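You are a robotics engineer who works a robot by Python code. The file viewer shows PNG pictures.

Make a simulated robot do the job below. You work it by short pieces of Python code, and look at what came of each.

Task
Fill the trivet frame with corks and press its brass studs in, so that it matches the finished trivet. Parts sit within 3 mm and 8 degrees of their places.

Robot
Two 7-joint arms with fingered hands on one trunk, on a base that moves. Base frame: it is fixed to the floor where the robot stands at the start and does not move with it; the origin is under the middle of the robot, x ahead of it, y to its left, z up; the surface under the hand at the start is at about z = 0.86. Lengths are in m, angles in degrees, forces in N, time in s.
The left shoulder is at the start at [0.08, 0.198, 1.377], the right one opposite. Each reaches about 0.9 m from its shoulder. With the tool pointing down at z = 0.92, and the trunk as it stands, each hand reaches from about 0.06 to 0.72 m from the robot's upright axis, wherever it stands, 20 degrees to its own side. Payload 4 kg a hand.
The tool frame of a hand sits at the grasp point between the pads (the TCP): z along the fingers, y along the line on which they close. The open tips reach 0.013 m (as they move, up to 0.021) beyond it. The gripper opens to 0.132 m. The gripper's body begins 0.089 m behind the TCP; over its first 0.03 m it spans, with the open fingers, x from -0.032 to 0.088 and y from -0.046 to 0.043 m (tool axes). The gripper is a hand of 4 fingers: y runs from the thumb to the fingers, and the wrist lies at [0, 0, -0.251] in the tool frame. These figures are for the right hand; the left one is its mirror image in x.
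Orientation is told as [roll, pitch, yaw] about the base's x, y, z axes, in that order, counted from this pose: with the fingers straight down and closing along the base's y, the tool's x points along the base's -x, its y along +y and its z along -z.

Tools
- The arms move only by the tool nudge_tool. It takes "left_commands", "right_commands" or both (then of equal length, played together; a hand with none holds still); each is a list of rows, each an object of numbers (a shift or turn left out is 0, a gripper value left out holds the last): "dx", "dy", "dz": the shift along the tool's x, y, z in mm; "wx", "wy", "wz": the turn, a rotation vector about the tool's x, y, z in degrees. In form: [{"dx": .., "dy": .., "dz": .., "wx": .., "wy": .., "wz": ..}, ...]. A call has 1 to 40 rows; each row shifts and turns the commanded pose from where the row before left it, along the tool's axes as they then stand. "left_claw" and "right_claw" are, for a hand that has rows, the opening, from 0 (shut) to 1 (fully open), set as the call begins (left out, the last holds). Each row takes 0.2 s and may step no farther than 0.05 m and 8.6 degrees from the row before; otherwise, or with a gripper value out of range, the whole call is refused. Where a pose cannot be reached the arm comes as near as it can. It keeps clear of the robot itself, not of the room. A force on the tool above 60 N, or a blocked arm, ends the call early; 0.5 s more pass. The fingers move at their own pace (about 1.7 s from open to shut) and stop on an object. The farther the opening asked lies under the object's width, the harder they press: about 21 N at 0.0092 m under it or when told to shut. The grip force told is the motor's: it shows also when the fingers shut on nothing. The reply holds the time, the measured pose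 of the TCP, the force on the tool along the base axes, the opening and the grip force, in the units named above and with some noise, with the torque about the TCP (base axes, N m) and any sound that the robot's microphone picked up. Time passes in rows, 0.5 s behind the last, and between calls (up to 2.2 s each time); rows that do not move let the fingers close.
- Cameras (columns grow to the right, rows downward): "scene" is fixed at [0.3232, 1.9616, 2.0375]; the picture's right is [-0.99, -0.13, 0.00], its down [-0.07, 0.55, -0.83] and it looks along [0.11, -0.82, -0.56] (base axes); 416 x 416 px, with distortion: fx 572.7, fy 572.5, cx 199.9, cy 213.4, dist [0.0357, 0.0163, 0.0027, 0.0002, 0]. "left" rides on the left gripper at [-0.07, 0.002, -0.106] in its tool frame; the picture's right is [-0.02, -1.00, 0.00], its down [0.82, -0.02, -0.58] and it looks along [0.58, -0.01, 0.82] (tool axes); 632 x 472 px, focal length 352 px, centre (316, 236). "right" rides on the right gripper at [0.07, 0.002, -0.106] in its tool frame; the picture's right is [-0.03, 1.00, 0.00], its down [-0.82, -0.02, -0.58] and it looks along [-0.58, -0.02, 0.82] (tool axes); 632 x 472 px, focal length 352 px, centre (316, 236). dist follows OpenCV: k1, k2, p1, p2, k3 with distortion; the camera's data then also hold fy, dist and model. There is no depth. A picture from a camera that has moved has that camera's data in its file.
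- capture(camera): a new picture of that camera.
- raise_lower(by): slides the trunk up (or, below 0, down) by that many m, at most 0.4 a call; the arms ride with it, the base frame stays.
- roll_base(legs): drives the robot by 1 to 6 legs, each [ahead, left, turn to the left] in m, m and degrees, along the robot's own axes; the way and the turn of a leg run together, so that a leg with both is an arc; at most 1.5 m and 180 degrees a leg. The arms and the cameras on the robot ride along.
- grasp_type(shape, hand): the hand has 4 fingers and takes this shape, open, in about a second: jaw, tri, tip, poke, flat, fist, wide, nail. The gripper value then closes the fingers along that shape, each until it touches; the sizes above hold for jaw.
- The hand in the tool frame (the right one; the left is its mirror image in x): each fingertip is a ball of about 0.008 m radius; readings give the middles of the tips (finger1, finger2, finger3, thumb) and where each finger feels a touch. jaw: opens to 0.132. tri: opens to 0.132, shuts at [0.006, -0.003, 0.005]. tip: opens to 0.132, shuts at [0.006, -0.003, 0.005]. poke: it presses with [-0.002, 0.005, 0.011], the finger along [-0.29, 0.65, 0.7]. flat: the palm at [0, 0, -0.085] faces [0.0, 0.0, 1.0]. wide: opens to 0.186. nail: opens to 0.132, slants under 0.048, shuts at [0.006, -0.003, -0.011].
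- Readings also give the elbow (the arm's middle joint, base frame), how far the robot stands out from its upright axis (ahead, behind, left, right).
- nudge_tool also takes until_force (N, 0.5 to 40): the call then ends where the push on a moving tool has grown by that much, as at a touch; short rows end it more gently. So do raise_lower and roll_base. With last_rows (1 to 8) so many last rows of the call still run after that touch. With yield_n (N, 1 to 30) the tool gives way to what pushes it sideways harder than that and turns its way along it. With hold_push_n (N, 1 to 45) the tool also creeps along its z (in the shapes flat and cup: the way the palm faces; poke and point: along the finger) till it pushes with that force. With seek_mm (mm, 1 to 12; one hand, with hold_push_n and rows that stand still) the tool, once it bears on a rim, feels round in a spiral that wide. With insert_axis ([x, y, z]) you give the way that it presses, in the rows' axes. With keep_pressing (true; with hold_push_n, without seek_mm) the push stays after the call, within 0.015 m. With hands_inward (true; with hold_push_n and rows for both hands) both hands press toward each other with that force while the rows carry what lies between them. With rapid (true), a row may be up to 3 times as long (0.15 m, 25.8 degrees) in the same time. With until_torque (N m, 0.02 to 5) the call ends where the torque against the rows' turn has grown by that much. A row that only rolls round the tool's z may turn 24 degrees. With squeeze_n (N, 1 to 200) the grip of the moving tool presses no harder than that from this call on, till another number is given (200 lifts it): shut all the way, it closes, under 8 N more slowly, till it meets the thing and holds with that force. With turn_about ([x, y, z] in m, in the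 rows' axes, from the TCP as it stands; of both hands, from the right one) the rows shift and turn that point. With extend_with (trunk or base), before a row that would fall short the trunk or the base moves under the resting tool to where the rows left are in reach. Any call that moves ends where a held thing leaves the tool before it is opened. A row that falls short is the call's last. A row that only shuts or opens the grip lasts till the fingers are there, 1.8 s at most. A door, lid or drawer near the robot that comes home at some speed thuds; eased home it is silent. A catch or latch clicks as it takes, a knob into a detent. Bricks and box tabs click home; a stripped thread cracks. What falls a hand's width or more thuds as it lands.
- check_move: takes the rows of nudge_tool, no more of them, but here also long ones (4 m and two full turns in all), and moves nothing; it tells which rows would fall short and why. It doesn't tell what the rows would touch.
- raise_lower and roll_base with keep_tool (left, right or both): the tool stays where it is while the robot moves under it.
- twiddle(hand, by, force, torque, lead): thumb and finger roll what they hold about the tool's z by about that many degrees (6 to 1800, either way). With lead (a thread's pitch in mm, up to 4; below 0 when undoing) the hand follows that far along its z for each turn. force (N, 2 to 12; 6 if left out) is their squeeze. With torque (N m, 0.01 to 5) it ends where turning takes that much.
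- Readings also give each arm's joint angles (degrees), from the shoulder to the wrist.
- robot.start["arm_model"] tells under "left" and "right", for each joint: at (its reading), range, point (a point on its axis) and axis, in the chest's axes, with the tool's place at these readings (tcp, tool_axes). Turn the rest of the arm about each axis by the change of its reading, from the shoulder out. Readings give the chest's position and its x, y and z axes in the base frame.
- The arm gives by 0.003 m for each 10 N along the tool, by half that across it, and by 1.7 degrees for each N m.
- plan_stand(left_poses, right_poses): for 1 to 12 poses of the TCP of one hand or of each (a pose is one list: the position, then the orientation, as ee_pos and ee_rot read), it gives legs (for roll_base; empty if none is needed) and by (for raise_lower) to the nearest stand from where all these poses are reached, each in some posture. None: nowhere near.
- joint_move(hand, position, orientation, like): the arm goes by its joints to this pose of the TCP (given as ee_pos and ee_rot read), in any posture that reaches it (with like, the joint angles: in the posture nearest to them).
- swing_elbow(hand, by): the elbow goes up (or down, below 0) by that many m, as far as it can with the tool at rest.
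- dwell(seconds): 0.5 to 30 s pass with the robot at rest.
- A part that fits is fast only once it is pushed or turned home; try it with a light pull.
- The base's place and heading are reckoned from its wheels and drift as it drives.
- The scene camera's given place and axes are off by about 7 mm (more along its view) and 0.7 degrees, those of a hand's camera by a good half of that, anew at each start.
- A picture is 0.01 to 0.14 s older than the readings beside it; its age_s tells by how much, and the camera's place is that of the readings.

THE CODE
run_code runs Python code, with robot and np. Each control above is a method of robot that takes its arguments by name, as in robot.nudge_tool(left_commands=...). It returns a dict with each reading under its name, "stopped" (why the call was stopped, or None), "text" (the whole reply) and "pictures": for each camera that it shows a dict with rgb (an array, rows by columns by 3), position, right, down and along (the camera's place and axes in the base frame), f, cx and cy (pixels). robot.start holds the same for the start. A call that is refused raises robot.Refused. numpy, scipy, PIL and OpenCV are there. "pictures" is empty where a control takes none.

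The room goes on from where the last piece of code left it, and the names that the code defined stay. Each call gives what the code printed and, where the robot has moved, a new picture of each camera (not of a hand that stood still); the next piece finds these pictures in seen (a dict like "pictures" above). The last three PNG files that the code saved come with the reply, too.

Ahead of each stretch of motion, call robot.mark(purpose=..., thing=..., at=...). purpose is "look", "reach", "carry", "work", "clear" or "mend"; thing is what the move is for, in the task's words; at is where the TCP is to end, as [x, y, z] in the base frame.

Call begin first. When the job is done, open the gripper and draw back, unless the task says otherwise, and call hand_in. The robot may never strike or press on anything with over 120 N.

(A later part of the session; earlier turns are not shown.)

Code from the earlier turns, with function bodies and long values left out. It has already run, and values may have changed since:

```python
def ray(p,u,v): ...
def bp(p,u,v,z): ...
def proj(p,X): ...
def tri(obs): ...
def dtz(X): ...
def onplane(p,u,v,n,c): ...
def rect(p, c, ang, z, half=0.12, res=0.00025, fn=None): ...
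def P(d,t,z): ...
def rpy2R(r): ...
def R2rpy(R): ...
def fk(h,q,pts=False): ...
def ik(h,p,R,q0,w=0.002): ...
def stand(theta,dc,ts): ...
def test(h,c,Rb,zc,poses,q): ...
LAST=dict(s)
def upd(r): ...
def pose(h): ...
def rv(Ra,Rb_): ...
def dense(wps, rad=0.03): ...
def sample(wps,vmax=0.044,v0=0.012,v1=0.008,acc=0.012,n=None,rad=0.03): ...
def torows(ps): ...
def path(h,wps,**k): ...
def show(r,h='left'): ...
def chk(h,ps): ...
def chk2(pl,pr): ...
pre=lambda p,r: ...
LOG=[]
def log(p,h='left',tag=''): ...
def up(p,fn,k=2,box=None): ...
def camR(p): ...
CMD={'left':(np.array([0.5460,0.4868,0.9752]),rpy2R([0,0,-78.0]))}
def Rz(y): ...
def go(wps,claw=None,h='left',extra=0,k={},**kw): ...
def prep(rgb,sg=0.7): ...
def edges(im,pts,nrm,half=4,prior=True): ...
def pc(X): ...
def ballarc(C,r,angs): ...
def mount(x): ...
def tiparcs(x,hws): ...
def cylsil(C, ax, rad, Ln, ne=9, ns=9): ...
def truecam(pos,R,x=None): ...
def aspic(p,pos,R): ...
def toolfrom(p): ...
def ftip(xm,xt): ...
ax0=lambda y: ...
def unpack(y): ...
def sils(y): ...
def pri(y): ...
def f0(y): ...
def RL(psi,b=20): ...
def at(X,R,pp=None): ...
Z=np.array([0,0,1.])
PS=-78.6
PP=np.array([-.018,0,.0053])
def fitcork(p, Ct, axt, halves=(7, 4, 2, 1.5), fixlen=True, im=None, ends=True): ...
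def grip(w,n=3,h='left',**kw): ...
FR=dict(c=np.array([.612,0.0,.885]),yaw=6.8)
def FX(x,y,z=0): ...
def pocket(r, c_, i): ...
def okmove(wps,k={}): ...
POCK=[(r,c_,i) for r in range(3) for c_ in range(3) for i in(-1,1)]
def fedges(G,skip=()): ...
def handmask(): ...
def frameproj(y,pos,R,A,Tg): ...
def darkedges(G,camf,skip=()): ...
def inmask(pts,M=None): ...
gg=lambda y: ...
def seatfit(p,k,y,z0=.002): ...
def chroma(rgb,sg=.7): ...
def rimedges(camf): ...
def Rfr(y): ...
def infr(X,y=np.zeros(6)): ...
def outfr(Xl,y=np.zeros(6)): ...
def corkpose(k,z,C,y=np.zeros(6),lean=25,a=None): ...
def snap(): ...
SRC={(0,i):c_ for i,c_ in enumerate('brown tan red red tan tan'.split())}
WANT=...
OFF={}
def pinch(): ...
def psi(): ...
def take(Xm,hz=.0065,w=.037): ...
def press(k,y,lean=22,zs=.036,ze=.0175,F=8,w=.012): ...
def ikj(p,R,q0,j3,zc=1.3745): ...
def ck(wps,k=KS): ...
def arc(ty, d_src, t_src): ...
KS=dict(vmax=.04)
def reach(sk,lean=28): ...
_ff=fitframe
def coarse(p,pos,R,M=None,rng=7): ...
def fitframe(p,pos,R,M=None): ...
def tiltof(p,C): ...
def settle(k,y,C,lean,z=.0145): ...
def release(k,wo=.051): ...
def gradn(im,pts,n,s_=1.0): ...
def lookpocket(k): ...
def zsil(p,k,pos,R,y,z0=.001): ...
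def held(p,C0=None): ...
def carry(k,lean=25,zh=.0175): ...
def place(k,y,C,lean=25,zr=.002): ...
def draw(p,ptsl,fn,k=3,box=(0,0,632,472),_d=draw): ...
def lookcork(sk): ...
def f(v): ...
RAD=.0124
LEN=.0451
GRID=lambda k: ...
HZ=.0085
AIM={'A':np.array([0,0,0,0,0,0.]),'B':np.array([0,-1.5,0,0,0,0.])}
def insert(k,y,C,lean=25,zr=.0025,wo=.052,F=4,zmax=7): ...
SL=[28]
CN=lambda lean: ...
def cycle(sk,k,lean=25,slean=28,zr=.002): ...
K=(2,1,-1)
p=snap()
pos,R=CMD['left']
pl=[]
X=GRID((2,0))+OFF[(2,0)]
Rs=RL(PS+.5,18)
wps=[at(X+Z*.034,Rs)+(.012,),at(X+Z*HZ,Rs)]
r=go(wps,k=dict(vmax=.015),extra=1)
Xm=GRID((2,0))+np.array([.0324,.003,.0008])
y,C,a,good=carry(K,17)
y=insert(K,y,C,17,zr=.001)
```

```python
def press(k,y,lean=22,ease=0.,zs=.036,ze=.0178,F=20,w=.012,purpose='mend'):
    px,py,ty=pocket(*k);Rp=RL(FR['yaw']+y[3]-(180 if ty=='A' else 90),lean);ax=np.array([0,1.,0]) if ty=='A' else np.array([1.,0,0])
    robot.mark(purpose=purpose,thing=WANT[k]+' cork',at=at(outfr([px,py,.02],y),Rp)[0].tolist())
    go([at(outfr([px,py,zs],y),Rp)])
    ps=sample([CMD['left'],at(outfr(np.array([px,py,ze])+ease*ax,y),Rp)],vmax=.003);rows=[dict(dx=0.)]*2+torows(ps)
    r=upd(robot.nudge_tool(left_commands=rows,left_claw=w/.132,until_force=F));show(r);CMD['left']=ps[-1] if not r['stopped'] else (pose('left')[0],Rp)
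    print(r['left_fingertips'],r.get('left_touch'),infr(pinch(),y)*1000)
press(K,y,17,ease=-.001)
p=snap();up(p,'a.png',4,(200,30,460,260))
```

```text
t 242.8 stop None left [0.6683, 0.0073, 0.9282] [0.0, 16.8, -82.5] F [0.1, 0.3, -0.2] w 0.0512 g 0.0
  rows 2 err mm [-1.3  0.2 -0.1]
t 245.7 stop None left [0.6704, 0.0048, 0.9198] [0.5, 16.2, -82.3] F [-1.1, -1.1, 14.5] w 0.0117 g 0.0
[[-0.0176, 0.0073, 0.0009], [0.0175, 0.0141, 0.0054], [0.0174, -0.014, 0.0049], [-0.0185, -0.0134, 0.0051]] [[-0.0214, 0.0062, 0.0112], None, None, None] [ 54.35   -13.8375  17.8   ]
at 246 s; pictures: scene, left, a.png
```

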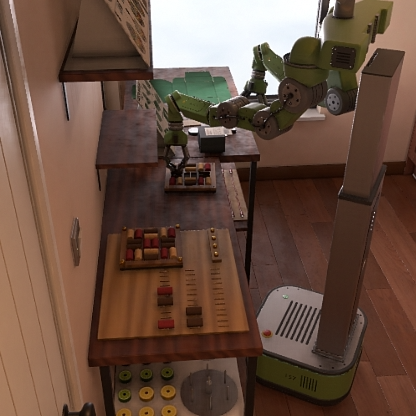

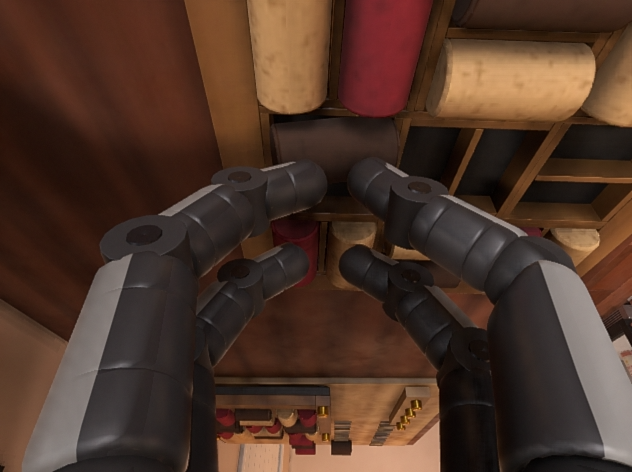

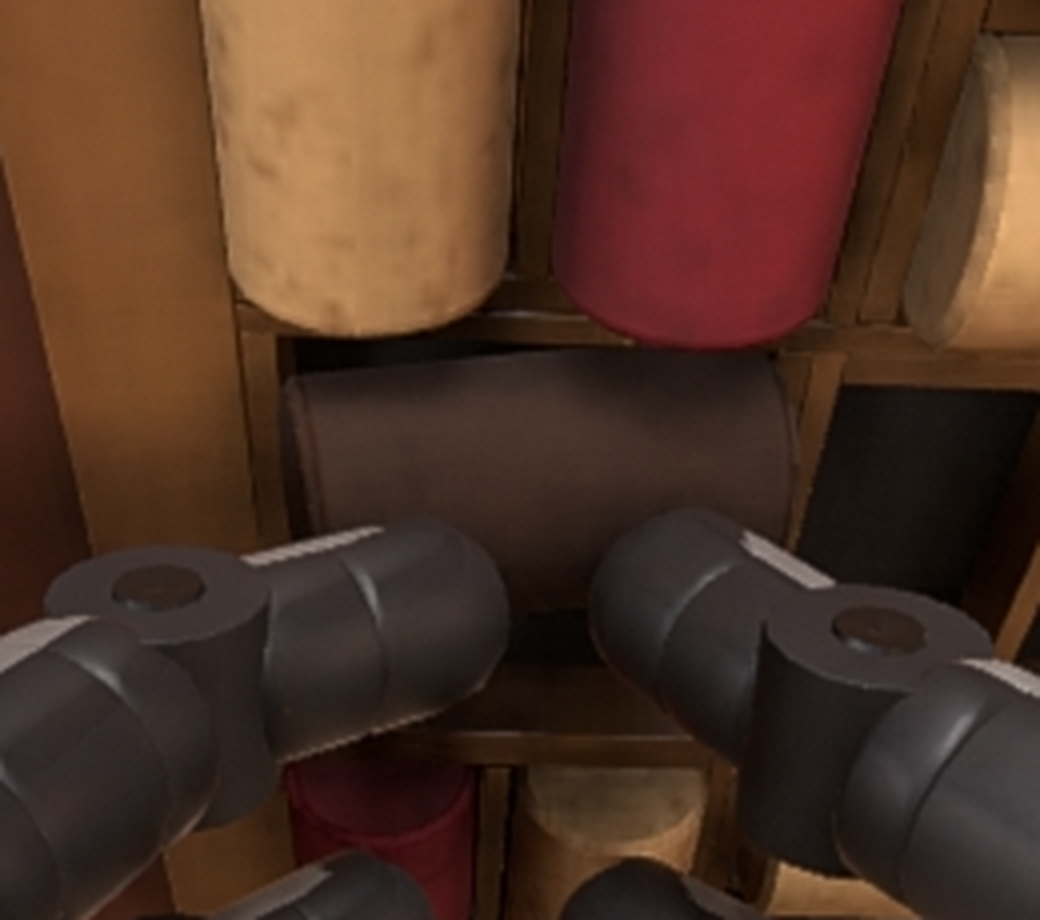

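```python
px,py,_=pocket(*K);Rp=CMD['left'][1]
r=go([at(outfr([px+.001,py,.031],y),Rp)+(.002,),at(outfr([px+.005,py,.0325],y),Rp)],k=dict(vmax=.008),extra=1)
print(r['left_fingertips'])
p=snap();pos,R=CMD['left'];y=fitframe(p,pos,R)[0];print(y,zsil(p,K,pos,R,y,.003)[:2]);up(p,'b.png',4,(200,30,460,260))
r=go([at(outfr([px+.0055,py,.0165],y),Rp)],k=dict(vmax=.003),until_force=24)
print(r['left_fingertips'],r.get('left_touch'),infr(pinch(),y)*1000)
p=snap();up(p,'a.png',4,(200,30,460,260))
```

```text
t 247.0 stop None left [0.6737, 0.0075, 0.9269] [0.0, 17.2, -82.4] F [-0.3, 0.0, -0.8] w 0.0117 g 0.0
  rows 4 err mm [-0.9 -0.2  2.1]
[[-0.0177, 0.0148, 0.0063], [0.0175, 0.0141, 0.0054], [0.0174, -0.014, 0.0049], [-0.0185, -0.0134, 0.0051]]
[ 0.1249 -0.6574 -2.258  -0.2184 -0.315  -0.1562] (6.62, 9.9)
t 248.7 stop None left [0.6754, 0.0078, 0.9162] [-0.1, 16.8, -82.7] F [-2.6, 1.6, 12.2] w 0.0134 g 0.1
  rows 6 err mm [-0.5 -0.   7.4]
[[-0.0178, 0.0134, 0.0051], [0.0175, 0.0141, 0.0054], [0.0174, -0.014, 0.0049], [-0.0185, -0.0134, 0.0051]] [[-0.0229, 0.0117, 0.014], None, None, [-0.0232, -0.0162, 0.0142]] [ 60.85   -13.8375  16.5   ]
at 249 s; pictures: scene, left, b.png, a.png
```

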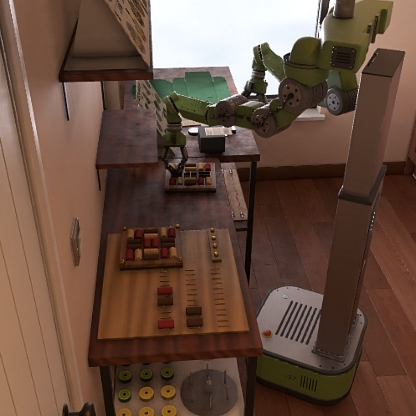

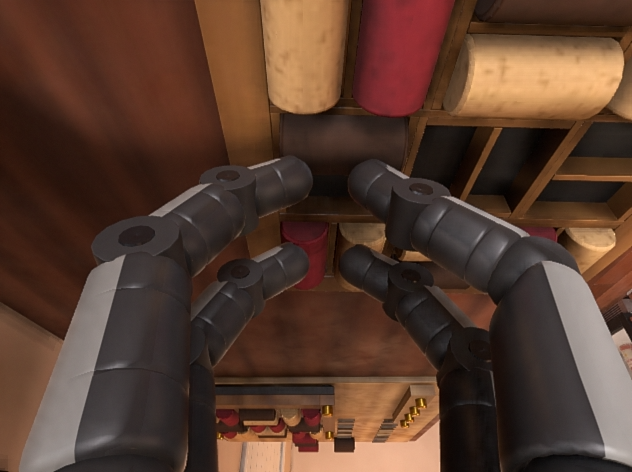

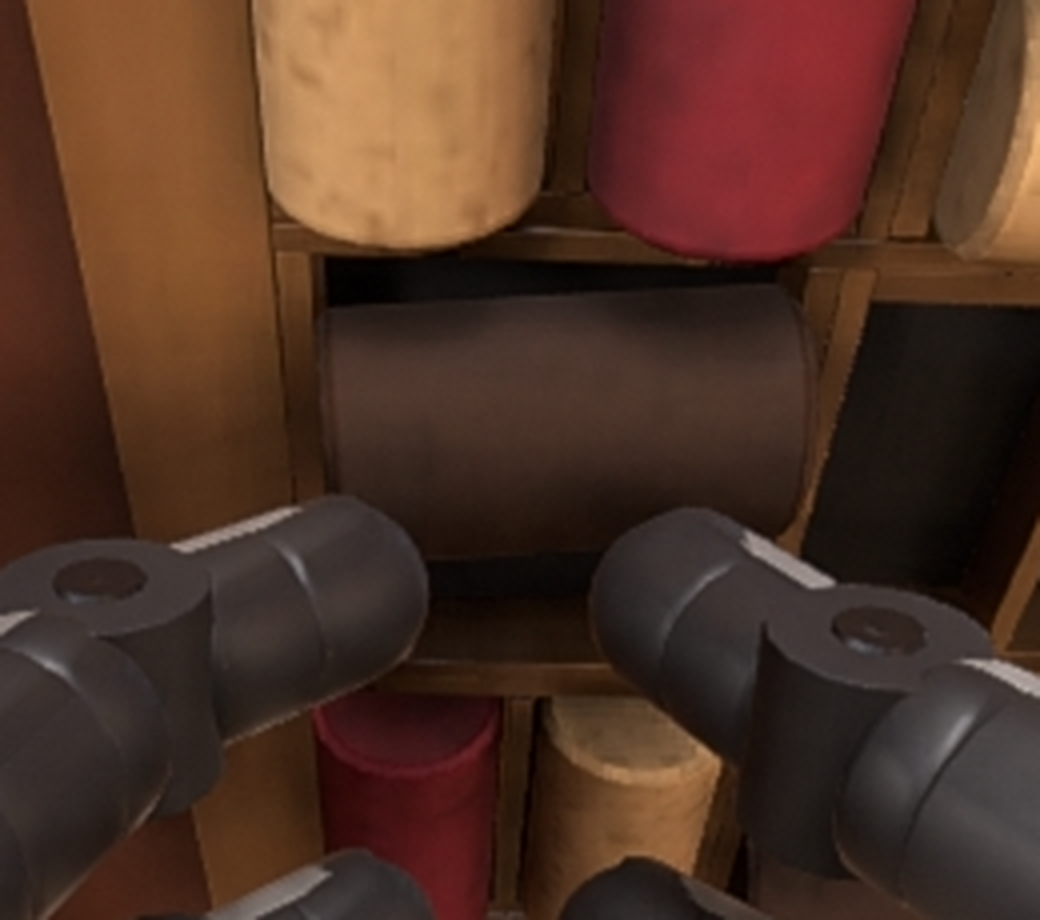

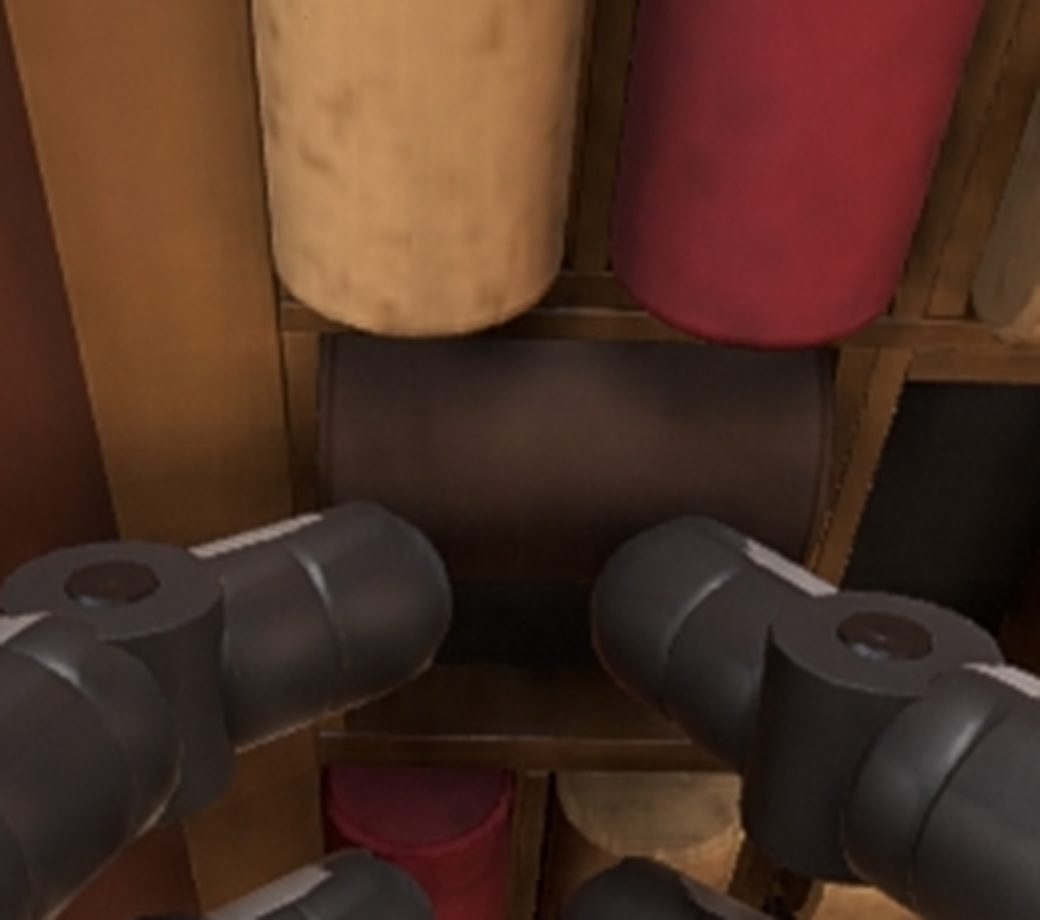

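```python
def insert(k,y,C,lean=25,zr=.0025,wo=.052,F=4,zmax=7):
    t2=corkpose(k,zr,C,y,lean);t1=corkpose(k,.0131,C,y,lean)
    r=go([t1+(0.001,),t2],k=dict(vmax=.004),until_force=F)
    px,py,ty=pocket(*k);ia=1 if ty=='A' else 0
    for tr in range(2):
        p=snap();pos,R=CMD['left'];y2=_ff(p,pos,R,halves=(4,2.5,1.5),y0=y)[0]
        hd_=(infr(pos+R@C,y2)-[px,py,0])*1000;z_,tl,pts=zsil(p,k,pos,R,y2,z0=zr+.002)
        print('  frame',np.round(y2[:3],2),'hand off',np.round(hd_,1),'cork z',z_,'tilt',tl)
        if abs(tl)<2.3 or tr==1:break
        r=go([(pos-ax0(FR['yaw']+90*ia)*np.sign(tl)*.0012-Z*.0008,R)])
    assert abs(tl)<5 and z_+abs(tl)*.38<zmax+2
    release(k,wo)
    p=snap();y2=_ff(p,pos,R,halves=(4,2.5,1.5),y0=y2)[0];z_,tl,pts=zsil(p,k,pos,R,y2);print('  SEATED z',z_,'tilt',tl);return y2
def place(k,y,C,lean=25,zr=.002):
    px,py,ty=pocket(*k);pos,R=CMD['left'];of=(infr(pos+R@C,y)-[px,py,0])*1000
    al,ac=(of[1],of[0]) if ty=='A' else (of[0],of[1])
    if abs(al)>(1.0 if ty=='A' else .4) or abs(ac)>2.2:
        y,C,a,good=settle(k,y,C,lean);assert good
    return insert(k,y,C,lean,zr)
_lp=lookpocket
def lookpocket(k):
    p=snap();pos,R=CMD['left'];px,py,ty=pocket(*k);log(p,tag='over%s'%(k,));LOG[-1]['cmd']=(pos,R)
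    y,fp,e,n=fitframe(p,pos,R);C,a,cp_,e2=held(p)
    print('  frame',np.round(y,2),round(e,2),n,'| held',np.round(held.y,2),round(e2,2),'| off',np.round((infr(pos+R@C,y)-[px,py,0])*1000,2))
    draw(p,[fp,cp_],'a.png',2,(0,0,632,260))
    return y,C,a,(e<.3 and n>28 and e2<.6 and abs(C[1])<.002 and abs(held.y[2])<5 and abs(held.y[4]-.7)<1.3 and abs(y[4:]).max()<.8)
def lookcork(sk):
    p=snap();pos,R=CMD['left'];X=GRID(sk)+OFF.get(sk,0)
    C,a,pts,e0=fitcork(p,R.T@(X-pos),R.T@ax0(11.4),halves=(9,5,2,1.5));X0=pos+R@C
    C,a,pts,e=held(p,C-[0,.0004,0]);Xm=pos+R@C
    u,v=pts.mean(0).astype(int);col=np.median(p['rgb'][v-15:v+15,u-30:u+30].reshape(-1,3),0)
    nm='red' if col[0]>2.1*col[1] else('tan' if col[0]>105 and col[1]>1.3*col[2] else 'brown')
    print('  cork off grid',np.round((X0-GRID(sk))*1000,1),np.round((Xm-GRID(sk))*1000,1),round(e,2),col,nm)
    assert e<.6 and nm==SRC[sk] and abs(LAST['left_ft_force'][2])<3
    Xm=(Xm+X0)/2
    if nm=='brown':  # shadowed edges give a poor range: keep only the part across the line of sight
        w_=Xm-truecam(pos,R)[0];w_/=np.linalg.norm(w_);Xm=Xm-w_*(w_@(Xm-X))
    return Xm
AIM['B']=np.array([0,-.5,-1.3,-.1,0,0])
K=(2,1,1);y=cycle((2,3),K,lean=22)
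```

```text
t 254.6 stop None left [0.5812, 0.7503, 0.9023] [0.1, 28.0, -78.4] F [0.2, 0.7, 0.2] w 0.0578 g 0.0
  rows 24 err mm [-0.4 -0.1  2.1]
  q [60.1, 16.0, 39.3, 37.6, 3.9, -93.9, -0.8]
  cork off grid [-0.1 -1.  -1.3] [ 0.4 -3.5  0.4] 0.2 [52. 33. 26.] brown
t 255.7 stop None left [0.5803, 0.7493, 0.8996] [0.1, 28.0, -78.4] F [-0.4, 0.3, 0.2] w 0.037 g 5.1
  tips [0.0272, 0.0143, -0.0151, -0.0277] touch [True, False, False, True]
t 261.4 stop None left [0.6666, 0.035, 0.9211] [0.0, 22.1, -82.6] F [0.4, 1.0, 1.2] w 0.0385 g 0.8
  rows 24 err mm [0.4 0.4 0.8]
  q [-19.8, 34.6, 37.5, 13.5, 28.8, -126.1, 88.6] 1.3699
  frame [-0.77 -0.86 -1.48 -0.07 -0.23 -0.11] 0.16 69 | held [-0.15  0.11  2.38  0.35  0.95] 0.19 | off [ 0.26  1.74 15.85]
t 262.6 stop None left [0.6651, 0.0331, 0.907] [0.0, 22.1, -82.6] F [0.6, 0.3, 0.6] w 0.0385 g 0.1
  rows 4 err mm [-1.1  0.3  0.6]
  frame [-0.06 -0.98 -1.31] hand off [-0.7  0.2  1.9] cork z 3.94 tilt 0.2
t 263.8 stop None left [0.665, 0.0331, 0.9068] [0.0, 22.1, -82.6] F [-0.1, 0.1, -0.2] w 0.0513 g 0.1
  tips [[-0.0179, 0.0339, 0.0062], [0.0178, 0.0328, 0.0051], [0.0178, -0.034, 0.0053], [-0.0175, -0.0343, 0.0061]]
  SEATED z -0.82 tilt 0.4
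at 264 s; pictures: scene, left, a.png
```

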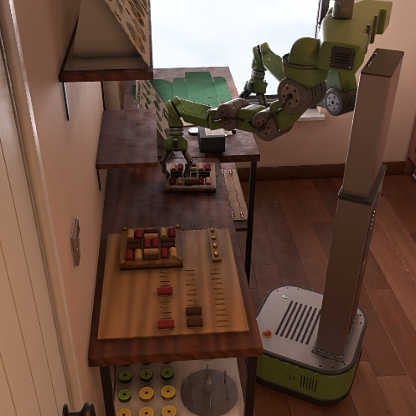

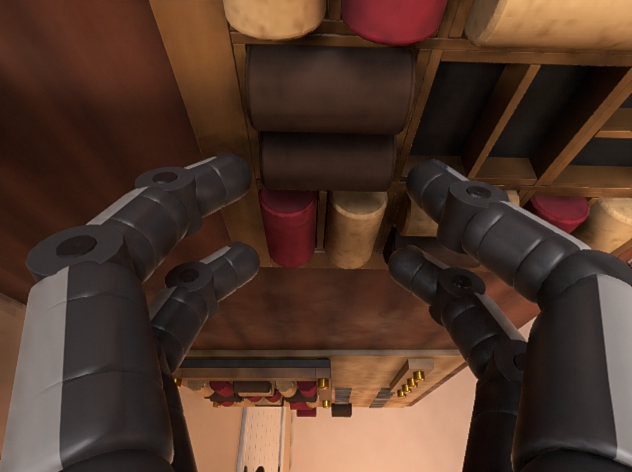

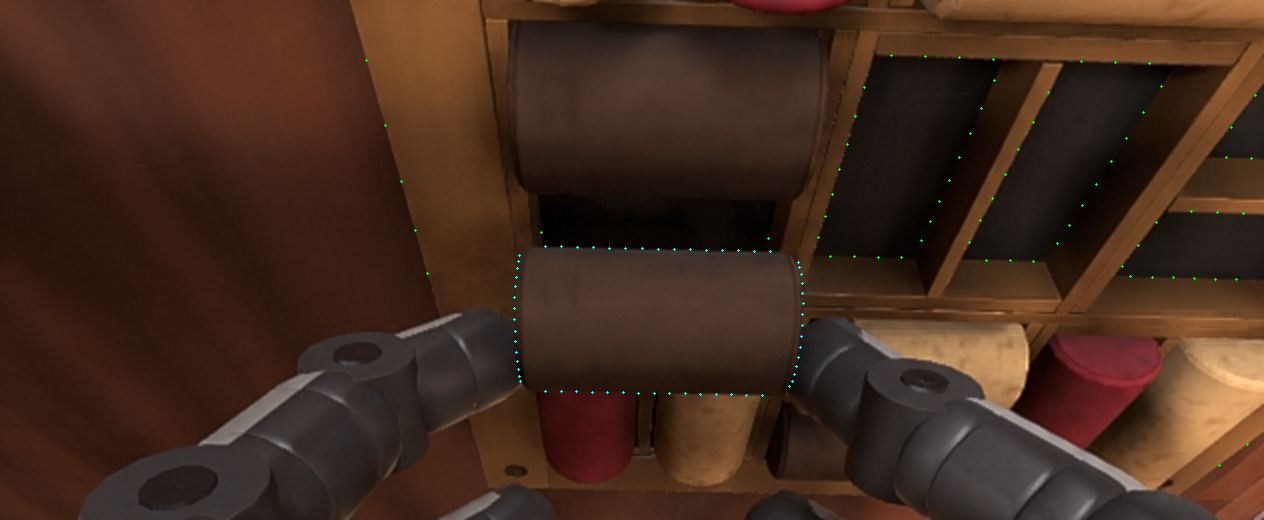

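```python
print(zsil(seen['left'],(2,1,-1),*CMD['left'],y)[:2])
AIM['B']=np.array([-.3,-1.2,-1.0,-.1,0,0])
K=(0,1,-1);y=cycle((1,4),K,lean=22)
```

```text
(0.04, 0.2)
t 269.9 stop None left [0.493, 0.781, 0.902] [-0.1, 27.9, -78.9] F [0.5, 0.2, 0.8] w 0.0561 g 0.1
  rows 25 err mm [-1.   1.5  1.8]
  q [70.1, 5.3, 44.4, 46.6, 6.5, -93.1, -12.2]
  cork off grid [ 1.5 -2.1 -1.3] [ 1.2 -1.4 -1.9] 0.13 [67. 44. 34.] brown
t 271.0 stop None left [0.4931, 0.7806, 0.8999] [-0.1, 27.9, -78.9] F [-0.5, 0.3, -0.4] w 0.0375 g 4.4
  tips [0.0281, 0.0154, -0.0159, -0.0278] touch [True, False, False, True]
t 277.6 stop None left [0.558, -0.0072, 0.9195] [0.2, 21.9, -82.6] F [-0.6, 0.7, -0.5] w 0.0407 g 2.4
  rows 27 err mm [-1.7  0.8 -1.1]
  q [-30.9, 14.7, 59.3, 14.0, 37.3, -134.5, 104.4] 1.3746
  frame [-0.16 -1.15 -0.11 -0.03 -0.04  0.09] 0.14 28 | held [0.23 0.4  0.69 0.08 1.05] 0.23 | off [-0.42  0.68 16.19]
Traceback (most recent call last):
  File "code82", line 4, in <module>
    K=(0,1,-1);y=cycle((1,4),K,lean=22)
                 ~~~~~^^^^^^^^^^^^^^^^^
  File "code74", line 8, in cycle
    y,C,a,good=carry(k,lean);assert good
                                    ^^^^
AssertionError
at 278 s; pictures: scene, left, a.png
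```

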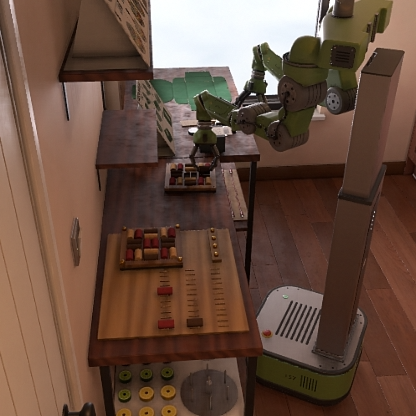

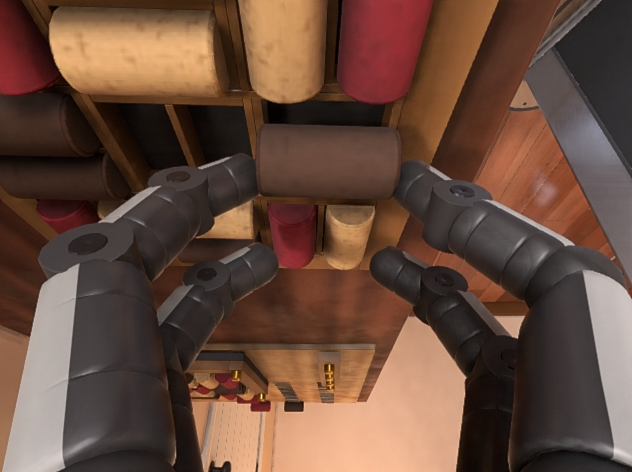

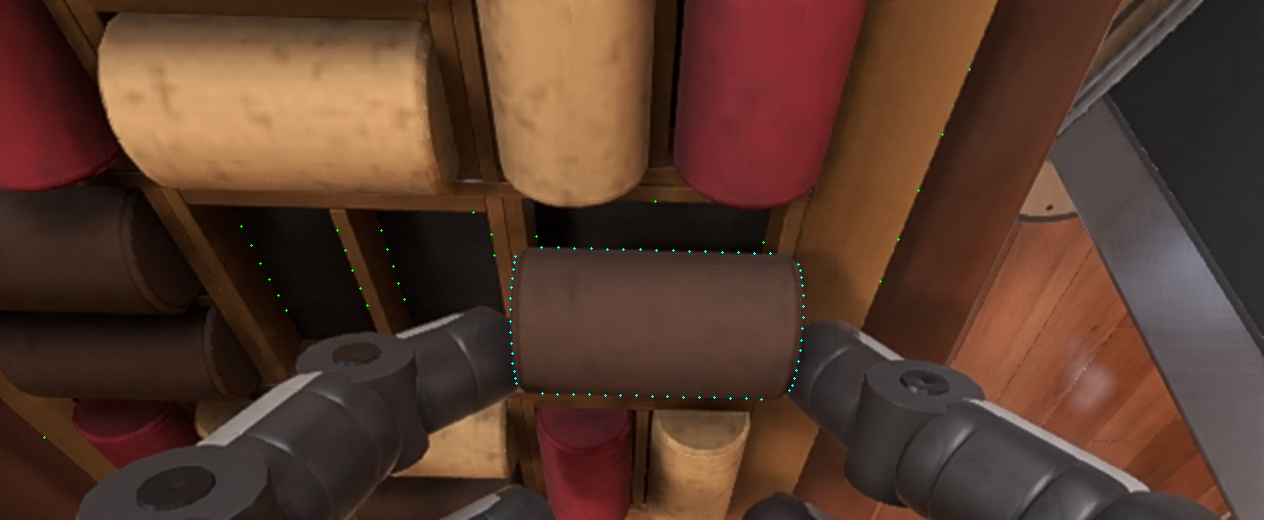

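```python
def lookpocket(k):
    p=snap();pos,R=CMD['left'];px,py,ty=pocket(*k);log(p,tag='over%s'%(k,));LOG[-1]['cmd']=(pos,R)
    y,fp,e,n=fitframe(p,pos,R);C,a,cp_,e2=held(p)
    print('  frame',np.round(y,2),round(e,2),n,'| held',np.round(held.y,2),round(e2,2),'| off',np.round((infr(pos+R@C,y)-[px,py,0])*1000,2))
    draw(p,[fp,cp_],'a.png',2,(0,0,632,260))
    return y,C,a,(e<.3 and n>20 and e2<.6 and abs(C[1])<.002 and abs(held.y[2])<5 and abs(held.y[4]-.7)<1.3 and abs(y[4:]).max()<.8)
y,C,a,good=lookpocket(K)
y=insert(K,y,C,22,zr=.002)
```

```text
frame [-0.16 -1.15 -0.12 -0.03 -0.04  0.1 ] 0.12 28 | held [0.23 0.4  0.69 0.08 1.05] 0.24 | off [-0.42  0.68 16.18]
t 278.9 stop None left [0.5594, -0.008, 0.9058] [0.1, 22.1, -82.6] F [-0.1, 1.5, 1.5] w 0.0391 g 2.7
  rows 4 err mm [-0.8  0.6 -0.6]
  frame [ 0.12 -1.53  0.14] hand off [-0.2  0.5  1.8] cork z 3.95 tilt -0.3
t 280.5 stop None left [0.5594, -0.0082, 0.9054] [0.0, 22.1, -82.6] F [0.0, 0.3, 1.7] w 0.0546 g 0.1
  tips [[-0.0185, 0.0336, 0.0048], [0.0176, 0.034, 0.0054], [0.0176, -0.0337, 0.0041], [-0.0176, -0.0371, 0.0053]]
  SEATED z -0.75 tilt 0.1
at 281 s; pictures: scene, left, a.png
```

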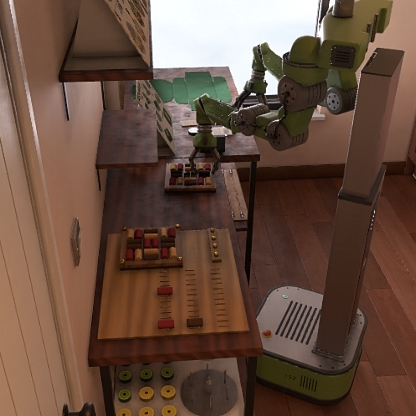

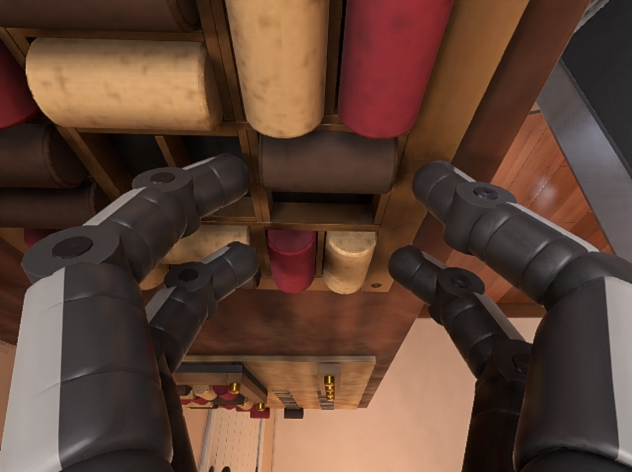

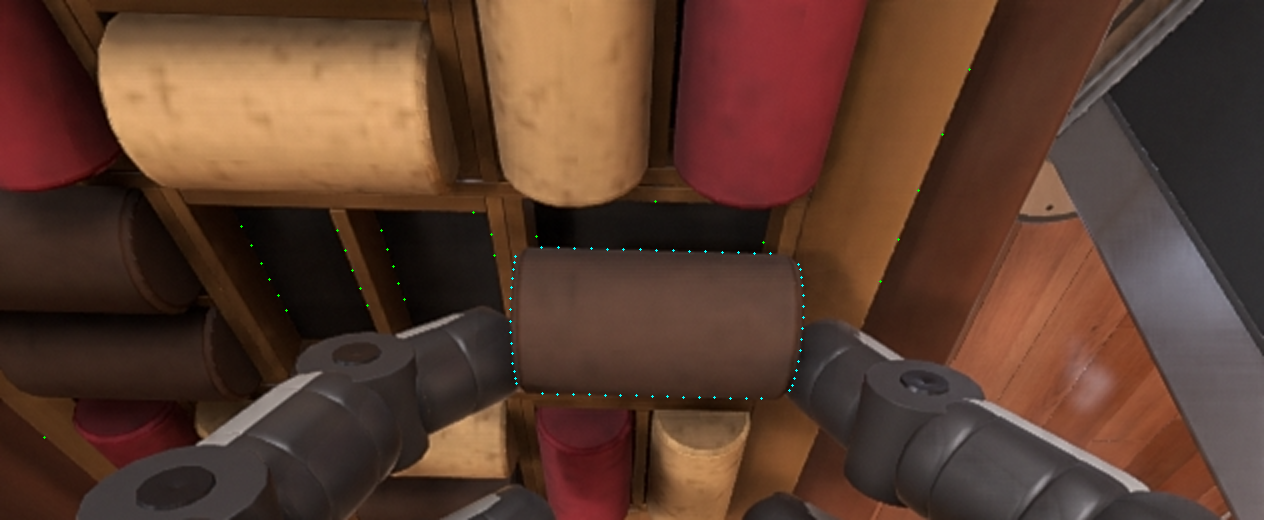

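```python
AIM['B']=np.array([0,-1.2,-.3,-.05,0,0])
K=(0,1,1);y=cycle((1,5),K,lean=23)
```

```text
t 286.9 stop None left [0.4813, 0.8252, 0.9019] [0.3, 28.0, -78.4] F [-0.2, -0.3, 0.0] w 0.0568 g 0.2
  rows 27 err mm [-3.4  0.5  1.7]
  q [74.2, 13.7, 38.9, 41.6, 6.0, -88.5, -16.9]
  cork off grid [ 2.3 -0.  -1.9] [ 2.   1.2 -3. ] 0.11 [69. 46. 36.] brown
t 287.9 stop None left [0.486, 0.8243, 0.9004] [0.4, 28.0, -78.4] F [-0.3, -1.0, 0.5] w 0.0374 g 6.2
  tips [0.0278, 0.0141, -0.0152, -0.028] touch [True, False, False, True]
t 294.5 stop None left [0.5547, 0.0201, 0.9238] [-0.2, 23.1, -82.1] F [0.3, -0.4, -0.1] w 0.0375 g 2.2
  rows 27 err mm [-1.8  1.   2.3]
  q [-29.2, 8.4, 64.6, 16.2, 38.8, -138.0, 105.1] 1.3762
  frame [-0.82 -1.46 -1.46 -0.33 -0.15 -0.12] 0.1 55 | held [-0.33  0.17  2.94 -0.22  0.92] 0.17 | off [ 0.25  1.73 16.54]
t 295.8 stop None left [0.556, 0.0193, 0.9071] [-0.1, 23.1, -82.7] F [-0.7, 1.8, 1.3] w 0.0377 g 0.6
  rows 4 err mm [-0.5  2.   0.1]
  frame [-0.09 -2.35 -0.52] hand off [-0.6  1.1  1.1] cork z 3.6 tilt 0.0
t 297.2 stop None left [0.5559, 0.0188, 0.9067] [-0.1, 23.1, -82.7] F [0.1, 0.2, 0.4] w 0.0519 g 0.1
  tips [[-0.0174, 0.0337, 0.0061], [0.0184, 0.033, 0.0054], [0.0184, -0.0322, 0.0047], [-0.0184, -0.0337, 0.0043]]
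  SEATED z -0.92 tilt 0.1
at 297 s; pictures: scene, left, a.png
```

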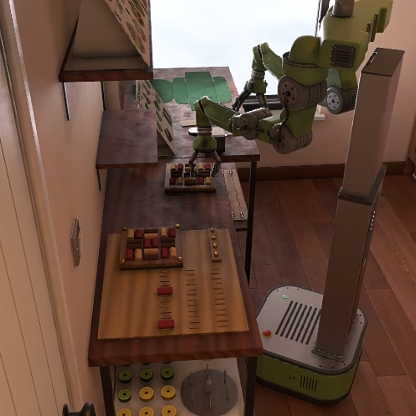

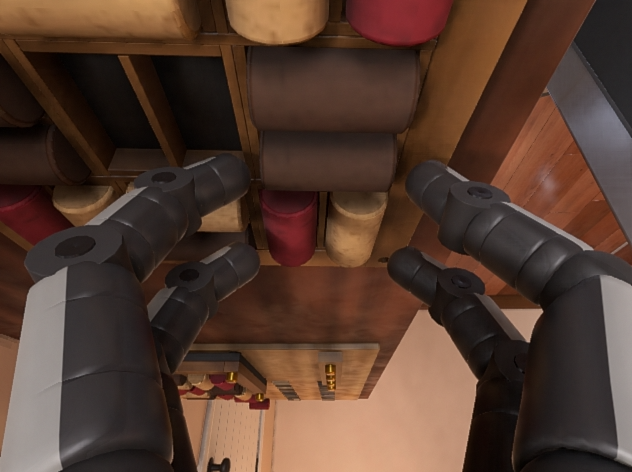

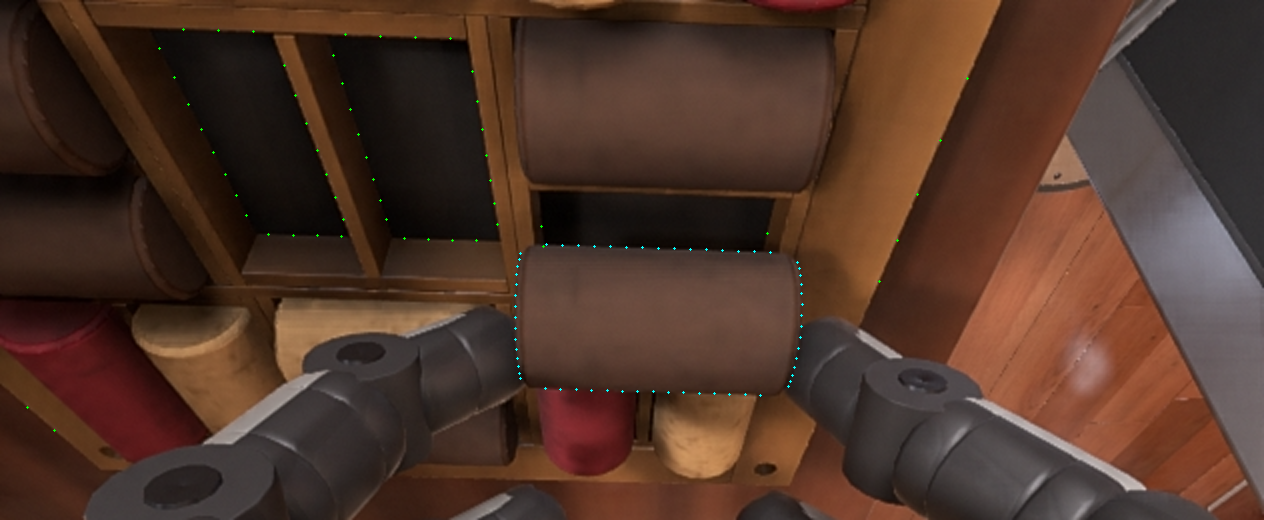

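```python
def fedges(G,skip=()):
    A=[];Tg=[];Nn=[];ID=[]
    for k in POCK:
        if k in skip:continue
        r,c_,i=k;cx,cy=(r-1)*G['pitch'],(c_-1)*G['pitch']
        if (r+c_)%2==0:cx+=i*G['half'];hx,hy=G['W']/2,G['L']/2
        else:cy+=i*G['half'];hx,hy=G['L']/2,G['W']/2
        for sg in(1,-1):
            for t in np.linspace(-.88,.88,21):
                A.append([cx+sg*hx,cy+t*hy,0]);Tg.append([0,1,0]);Nn.append([sg,0,0]);ID.append(k)
                A.append([cx+t*hx,cy+sg*hy,0]);Tg.append([1,0,0]);Nn.append([0,sg,0]);ID.append(k)
    return np.array(A),np.array(Tg,float),np.array(Nn,float),ID
HZ=.009;SL[0]=28;AIM['A']=np.array([-.3,-.6,-.4,-.1,0,0])
K=(1,1,1)
Xm=reach((2,2));take(Xm,HZ,.039)
y,C,a,good=carry(K,25,zh=.019);print(good,'pinch above axis',(CMD['left'][1]@(PP-C))[2])
```

```text
t 302.7 stop None left [0.59, 0.7061, 0.9029] [0.2, 28.0, -78.7] F [0.0, 0.3, 0.5] w 0.0567 g 0.0
  rows 23 err mm [-0.8  0.9  2.2]
  q [55.6, 8.7, 43.3, 42.8, 5.1, -98.4, 4.2]
  cork off grid [ 0.9  0.2 -2.4] [ 0.5  1.7 -3.8] 0.15 [107.  34.  37.] red
t 303.8 stop None left [0.589, 0.7077, 0.8996] [0.2, 28.0, -78.7] F [-0.4, -0.3, 0.4] w 0.0384 g 6.6
  tips [0.0273, 0.0142, -0.0141, -0.0282] touch [True, False, False, True]
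t 310.1 stop None left [0.6419, 0.0019, 0.925] [-0.2, 24.9, -172.5] F [-0.1, -0.7, -0.3] w 0.0386 g 2.8
  rows 26 err mm [-1.6 -0.6  1. ]
  q [-26.5, -7.0, 53.6, 56.1, 13.6, -105.1, -6.7] 1.3761
  frame [ 0.88  0.89 -1.26 -0.18 -0.25  0.15] 0.12 108 | held [-0.15  0.34  0.08  0.03  1.04] 0.18 | off [-1.46 -1.14 19.73]
True pinch above axis 0.009148333583237165
at 310 s; pictures: scene, left, a.png
```

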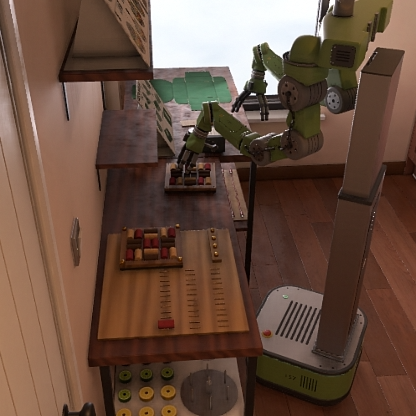

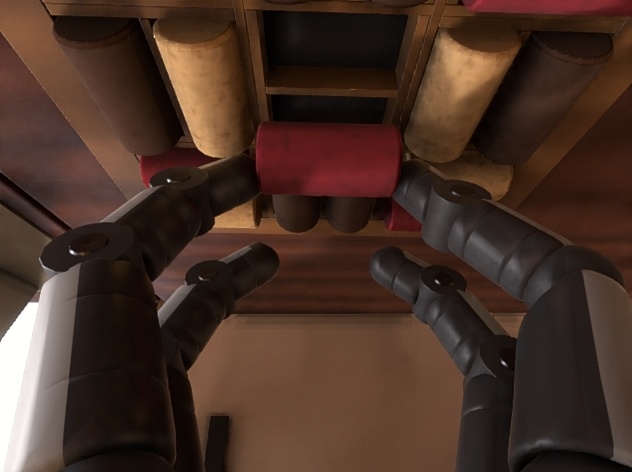

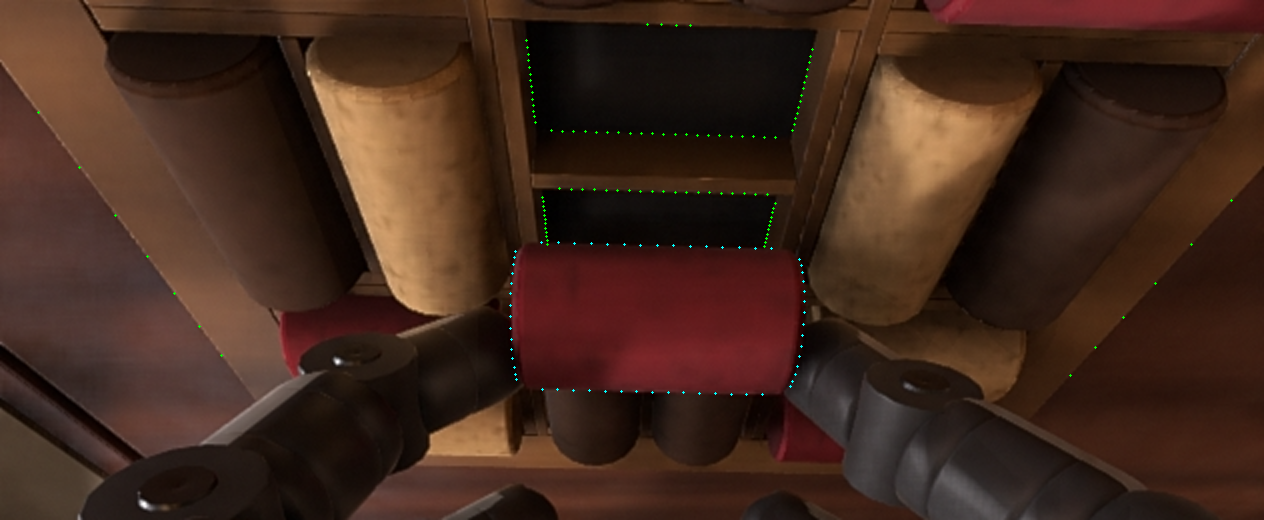

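```python
y,C,a,good=settle(K,y,C,25);assert good
y=insert(K,y,C,25,zr=.0062,wo=.049,F=3,zmax=8.5)
print(LAST.get('left_touch'))
```

```text
t 311.2 stop None left [0.6441, 0.0021, 0.9201] [-0.2, 24.9, -172.5] F [-0.5, -0.4, 0.2] w 0.0408 g 4.5
  rows 3 err mm [-0.7 -1.6  1.4]
  frame [ 0.65  0.4  -1.28 -0.24 -0.24  0.09] 0.09 100 | held [ 0.    0.35 -0.11 -0.04  1.34] 0.18 | off [ 0.27  0.47 14.74]
t 312.6 stop stopped in row 3 (left hand): the force on the tool changed by as much as was asked; the commanded pose now lies on the row's line, as far along as the tool got left [0.6438, 0.0031, 0.913] [-0.2, 24.9, -172.5] F [-0.3, -0.6, 0.3] w 0.0395 g 0.6
stopped in row 3 (left hand): the force on the tool changed by as much as was asked; the commanded pose now lies on the row's line, as far along as the tool got
  rows 3 err mm [0. 0. 0.]
  frame [-0.02  0.01 -0.54] hand off [-0.1  0.3  8.3] cork z 8.03 tilt -0.2
t 314.3 stop None left [0.6428, 0.0018, 0.9137] [0.1, 25.1, -172.4] F [0.7, -2.7, 2.5] w 0.0482 g 0.0
  tips [[-0.018, 0.0327, 0.0049], [0.0182, 0.0315, 0.0044], [0.0176, -0.0319, 0.0048], [-0.0184, -0.0311, 0.0058]]
  SEATED z -0.04 tilt 0.0
[[-0.0228, 0.035, 0.0132], None, None, [-0.0226, -0.0329, 0.0126]]
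at 314 s; pictures: scene, left, a.png
```

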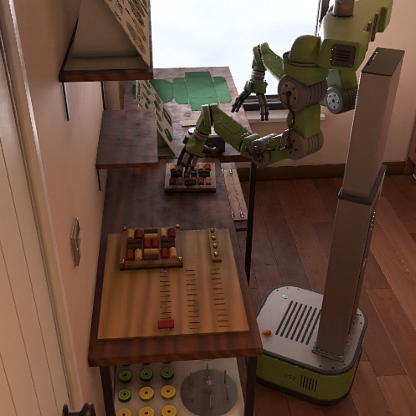

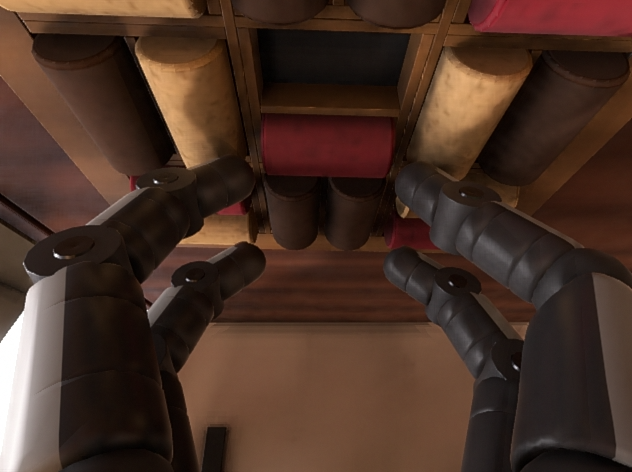

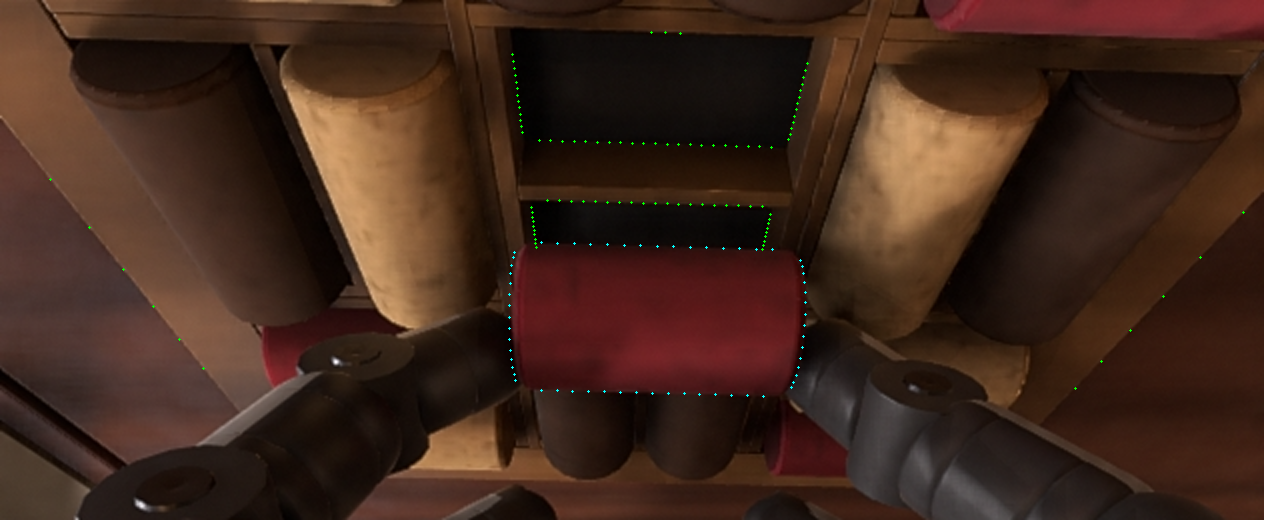

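```python
def reach(sk,lean=28,wo=.057):
    X=GRID(sk)+OFF.get(sk,0);Rs=RL(PS,lean);p0=pinch();R0_=CMD['left'][1];ps0=psi();d1,t1,_=dtz(X)
    wps=([at(p0+Z*(.932-p0[2]),R0_)+(.02,)] if p0[2]<.925 else [])+arc('A' if ps0<-120 else 'B',d1,t1)[::-1]
    wps+=[at(X+Z*.052,Rs)+(.025,),at(X+Z*HZ,Rs)]
    assert okmove(wps,KS)
    robot.mark(purpose='reach',thing=SRC[sk]+' cork',at=wps[-1][0].tolist())
    r=go(wps,k=KS,claw=wo/.132,extra=1);print('  q',r['left_joint angles']);assert not r['stopped']
    return lookcork(sk)
pos,R=CMD['left'];R=RL(FR['yaw']-180,25)
robot.mark(purpose='clear',thing='red cork',at=(pos+Z*.028).tolist())
CMD['left']=(pos,R);go([(pos+Z*.028,R)])
OFF[(2,5)]=np.array([.0007,0,-.002])
K=(1,1,-1);AIM['A']=np.array([.3,.2,-.8,-.2,0,0])
Xm=reach((2,5));take(Xm,HZ,.039)
y,C,a,good=carry(K,25,zh=.02);print(good,'pinch above axis',(CMD['left'][1]@(PP-C))[2])
```

```text
t 315.2 stop None left [0.6428, 0.0036, 0.9409] [-0.1, 25.0, -172.5] F [0.7, -0.4, -0.2] w 0.0505 g 0.1
  rows 2 err mm [-1.   0.5 -0.1]
t 321.5 stop None left [0.5667, 0.8418, 0.8999] [0.0, 28.1, -78.9] F [0.2, -0.6, 0.3] w 0.0559 g 0.0
  rows 27 err mm [2.9 1.  1.2]
  q [67.9, 37.2, 23.1, 23.9, -0.7, -79.5, -10.7]
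  cork off grid [-3.1  0.8 -2.1] [-3.6  0.8 -2.2] 0.17 [114.  36.  40.] red
t 322.6 stop None left [0.5629, 0.8442, 0.9005] [0.0, 28.1, -78.9] F [0.2, -0.3, 1.3] w 0.0387 g 5.1
  tips [0.0274, 0.017, -0.0169, -0.0291] touch [True, False, False, True]
t 329.6 stop None left [0.6169, 0.0025, 0.9229] [-0.2, 25.3, -172.8] F [0.2, 1.0, 0.7] w 0.0407 g 2.9
  rows 29 err mm [ 0.2  2.8 -1.7]
  q [-29.0, -13.2, 59.1, 56.7, 13.2, -105.8, -4.3] 1.3744
  frame [-2.78 -2.95  0.69 -0.11 -0.25  0.1 ] 0.14 42 | held [-0.9   0.09 -1.04 -0.16  0.91] 0.19 | off [ 2.05  3.14 18.53]
True pinch above axis 0.008962295824158245
at 330 s; pictures: scene, left, a.png
```

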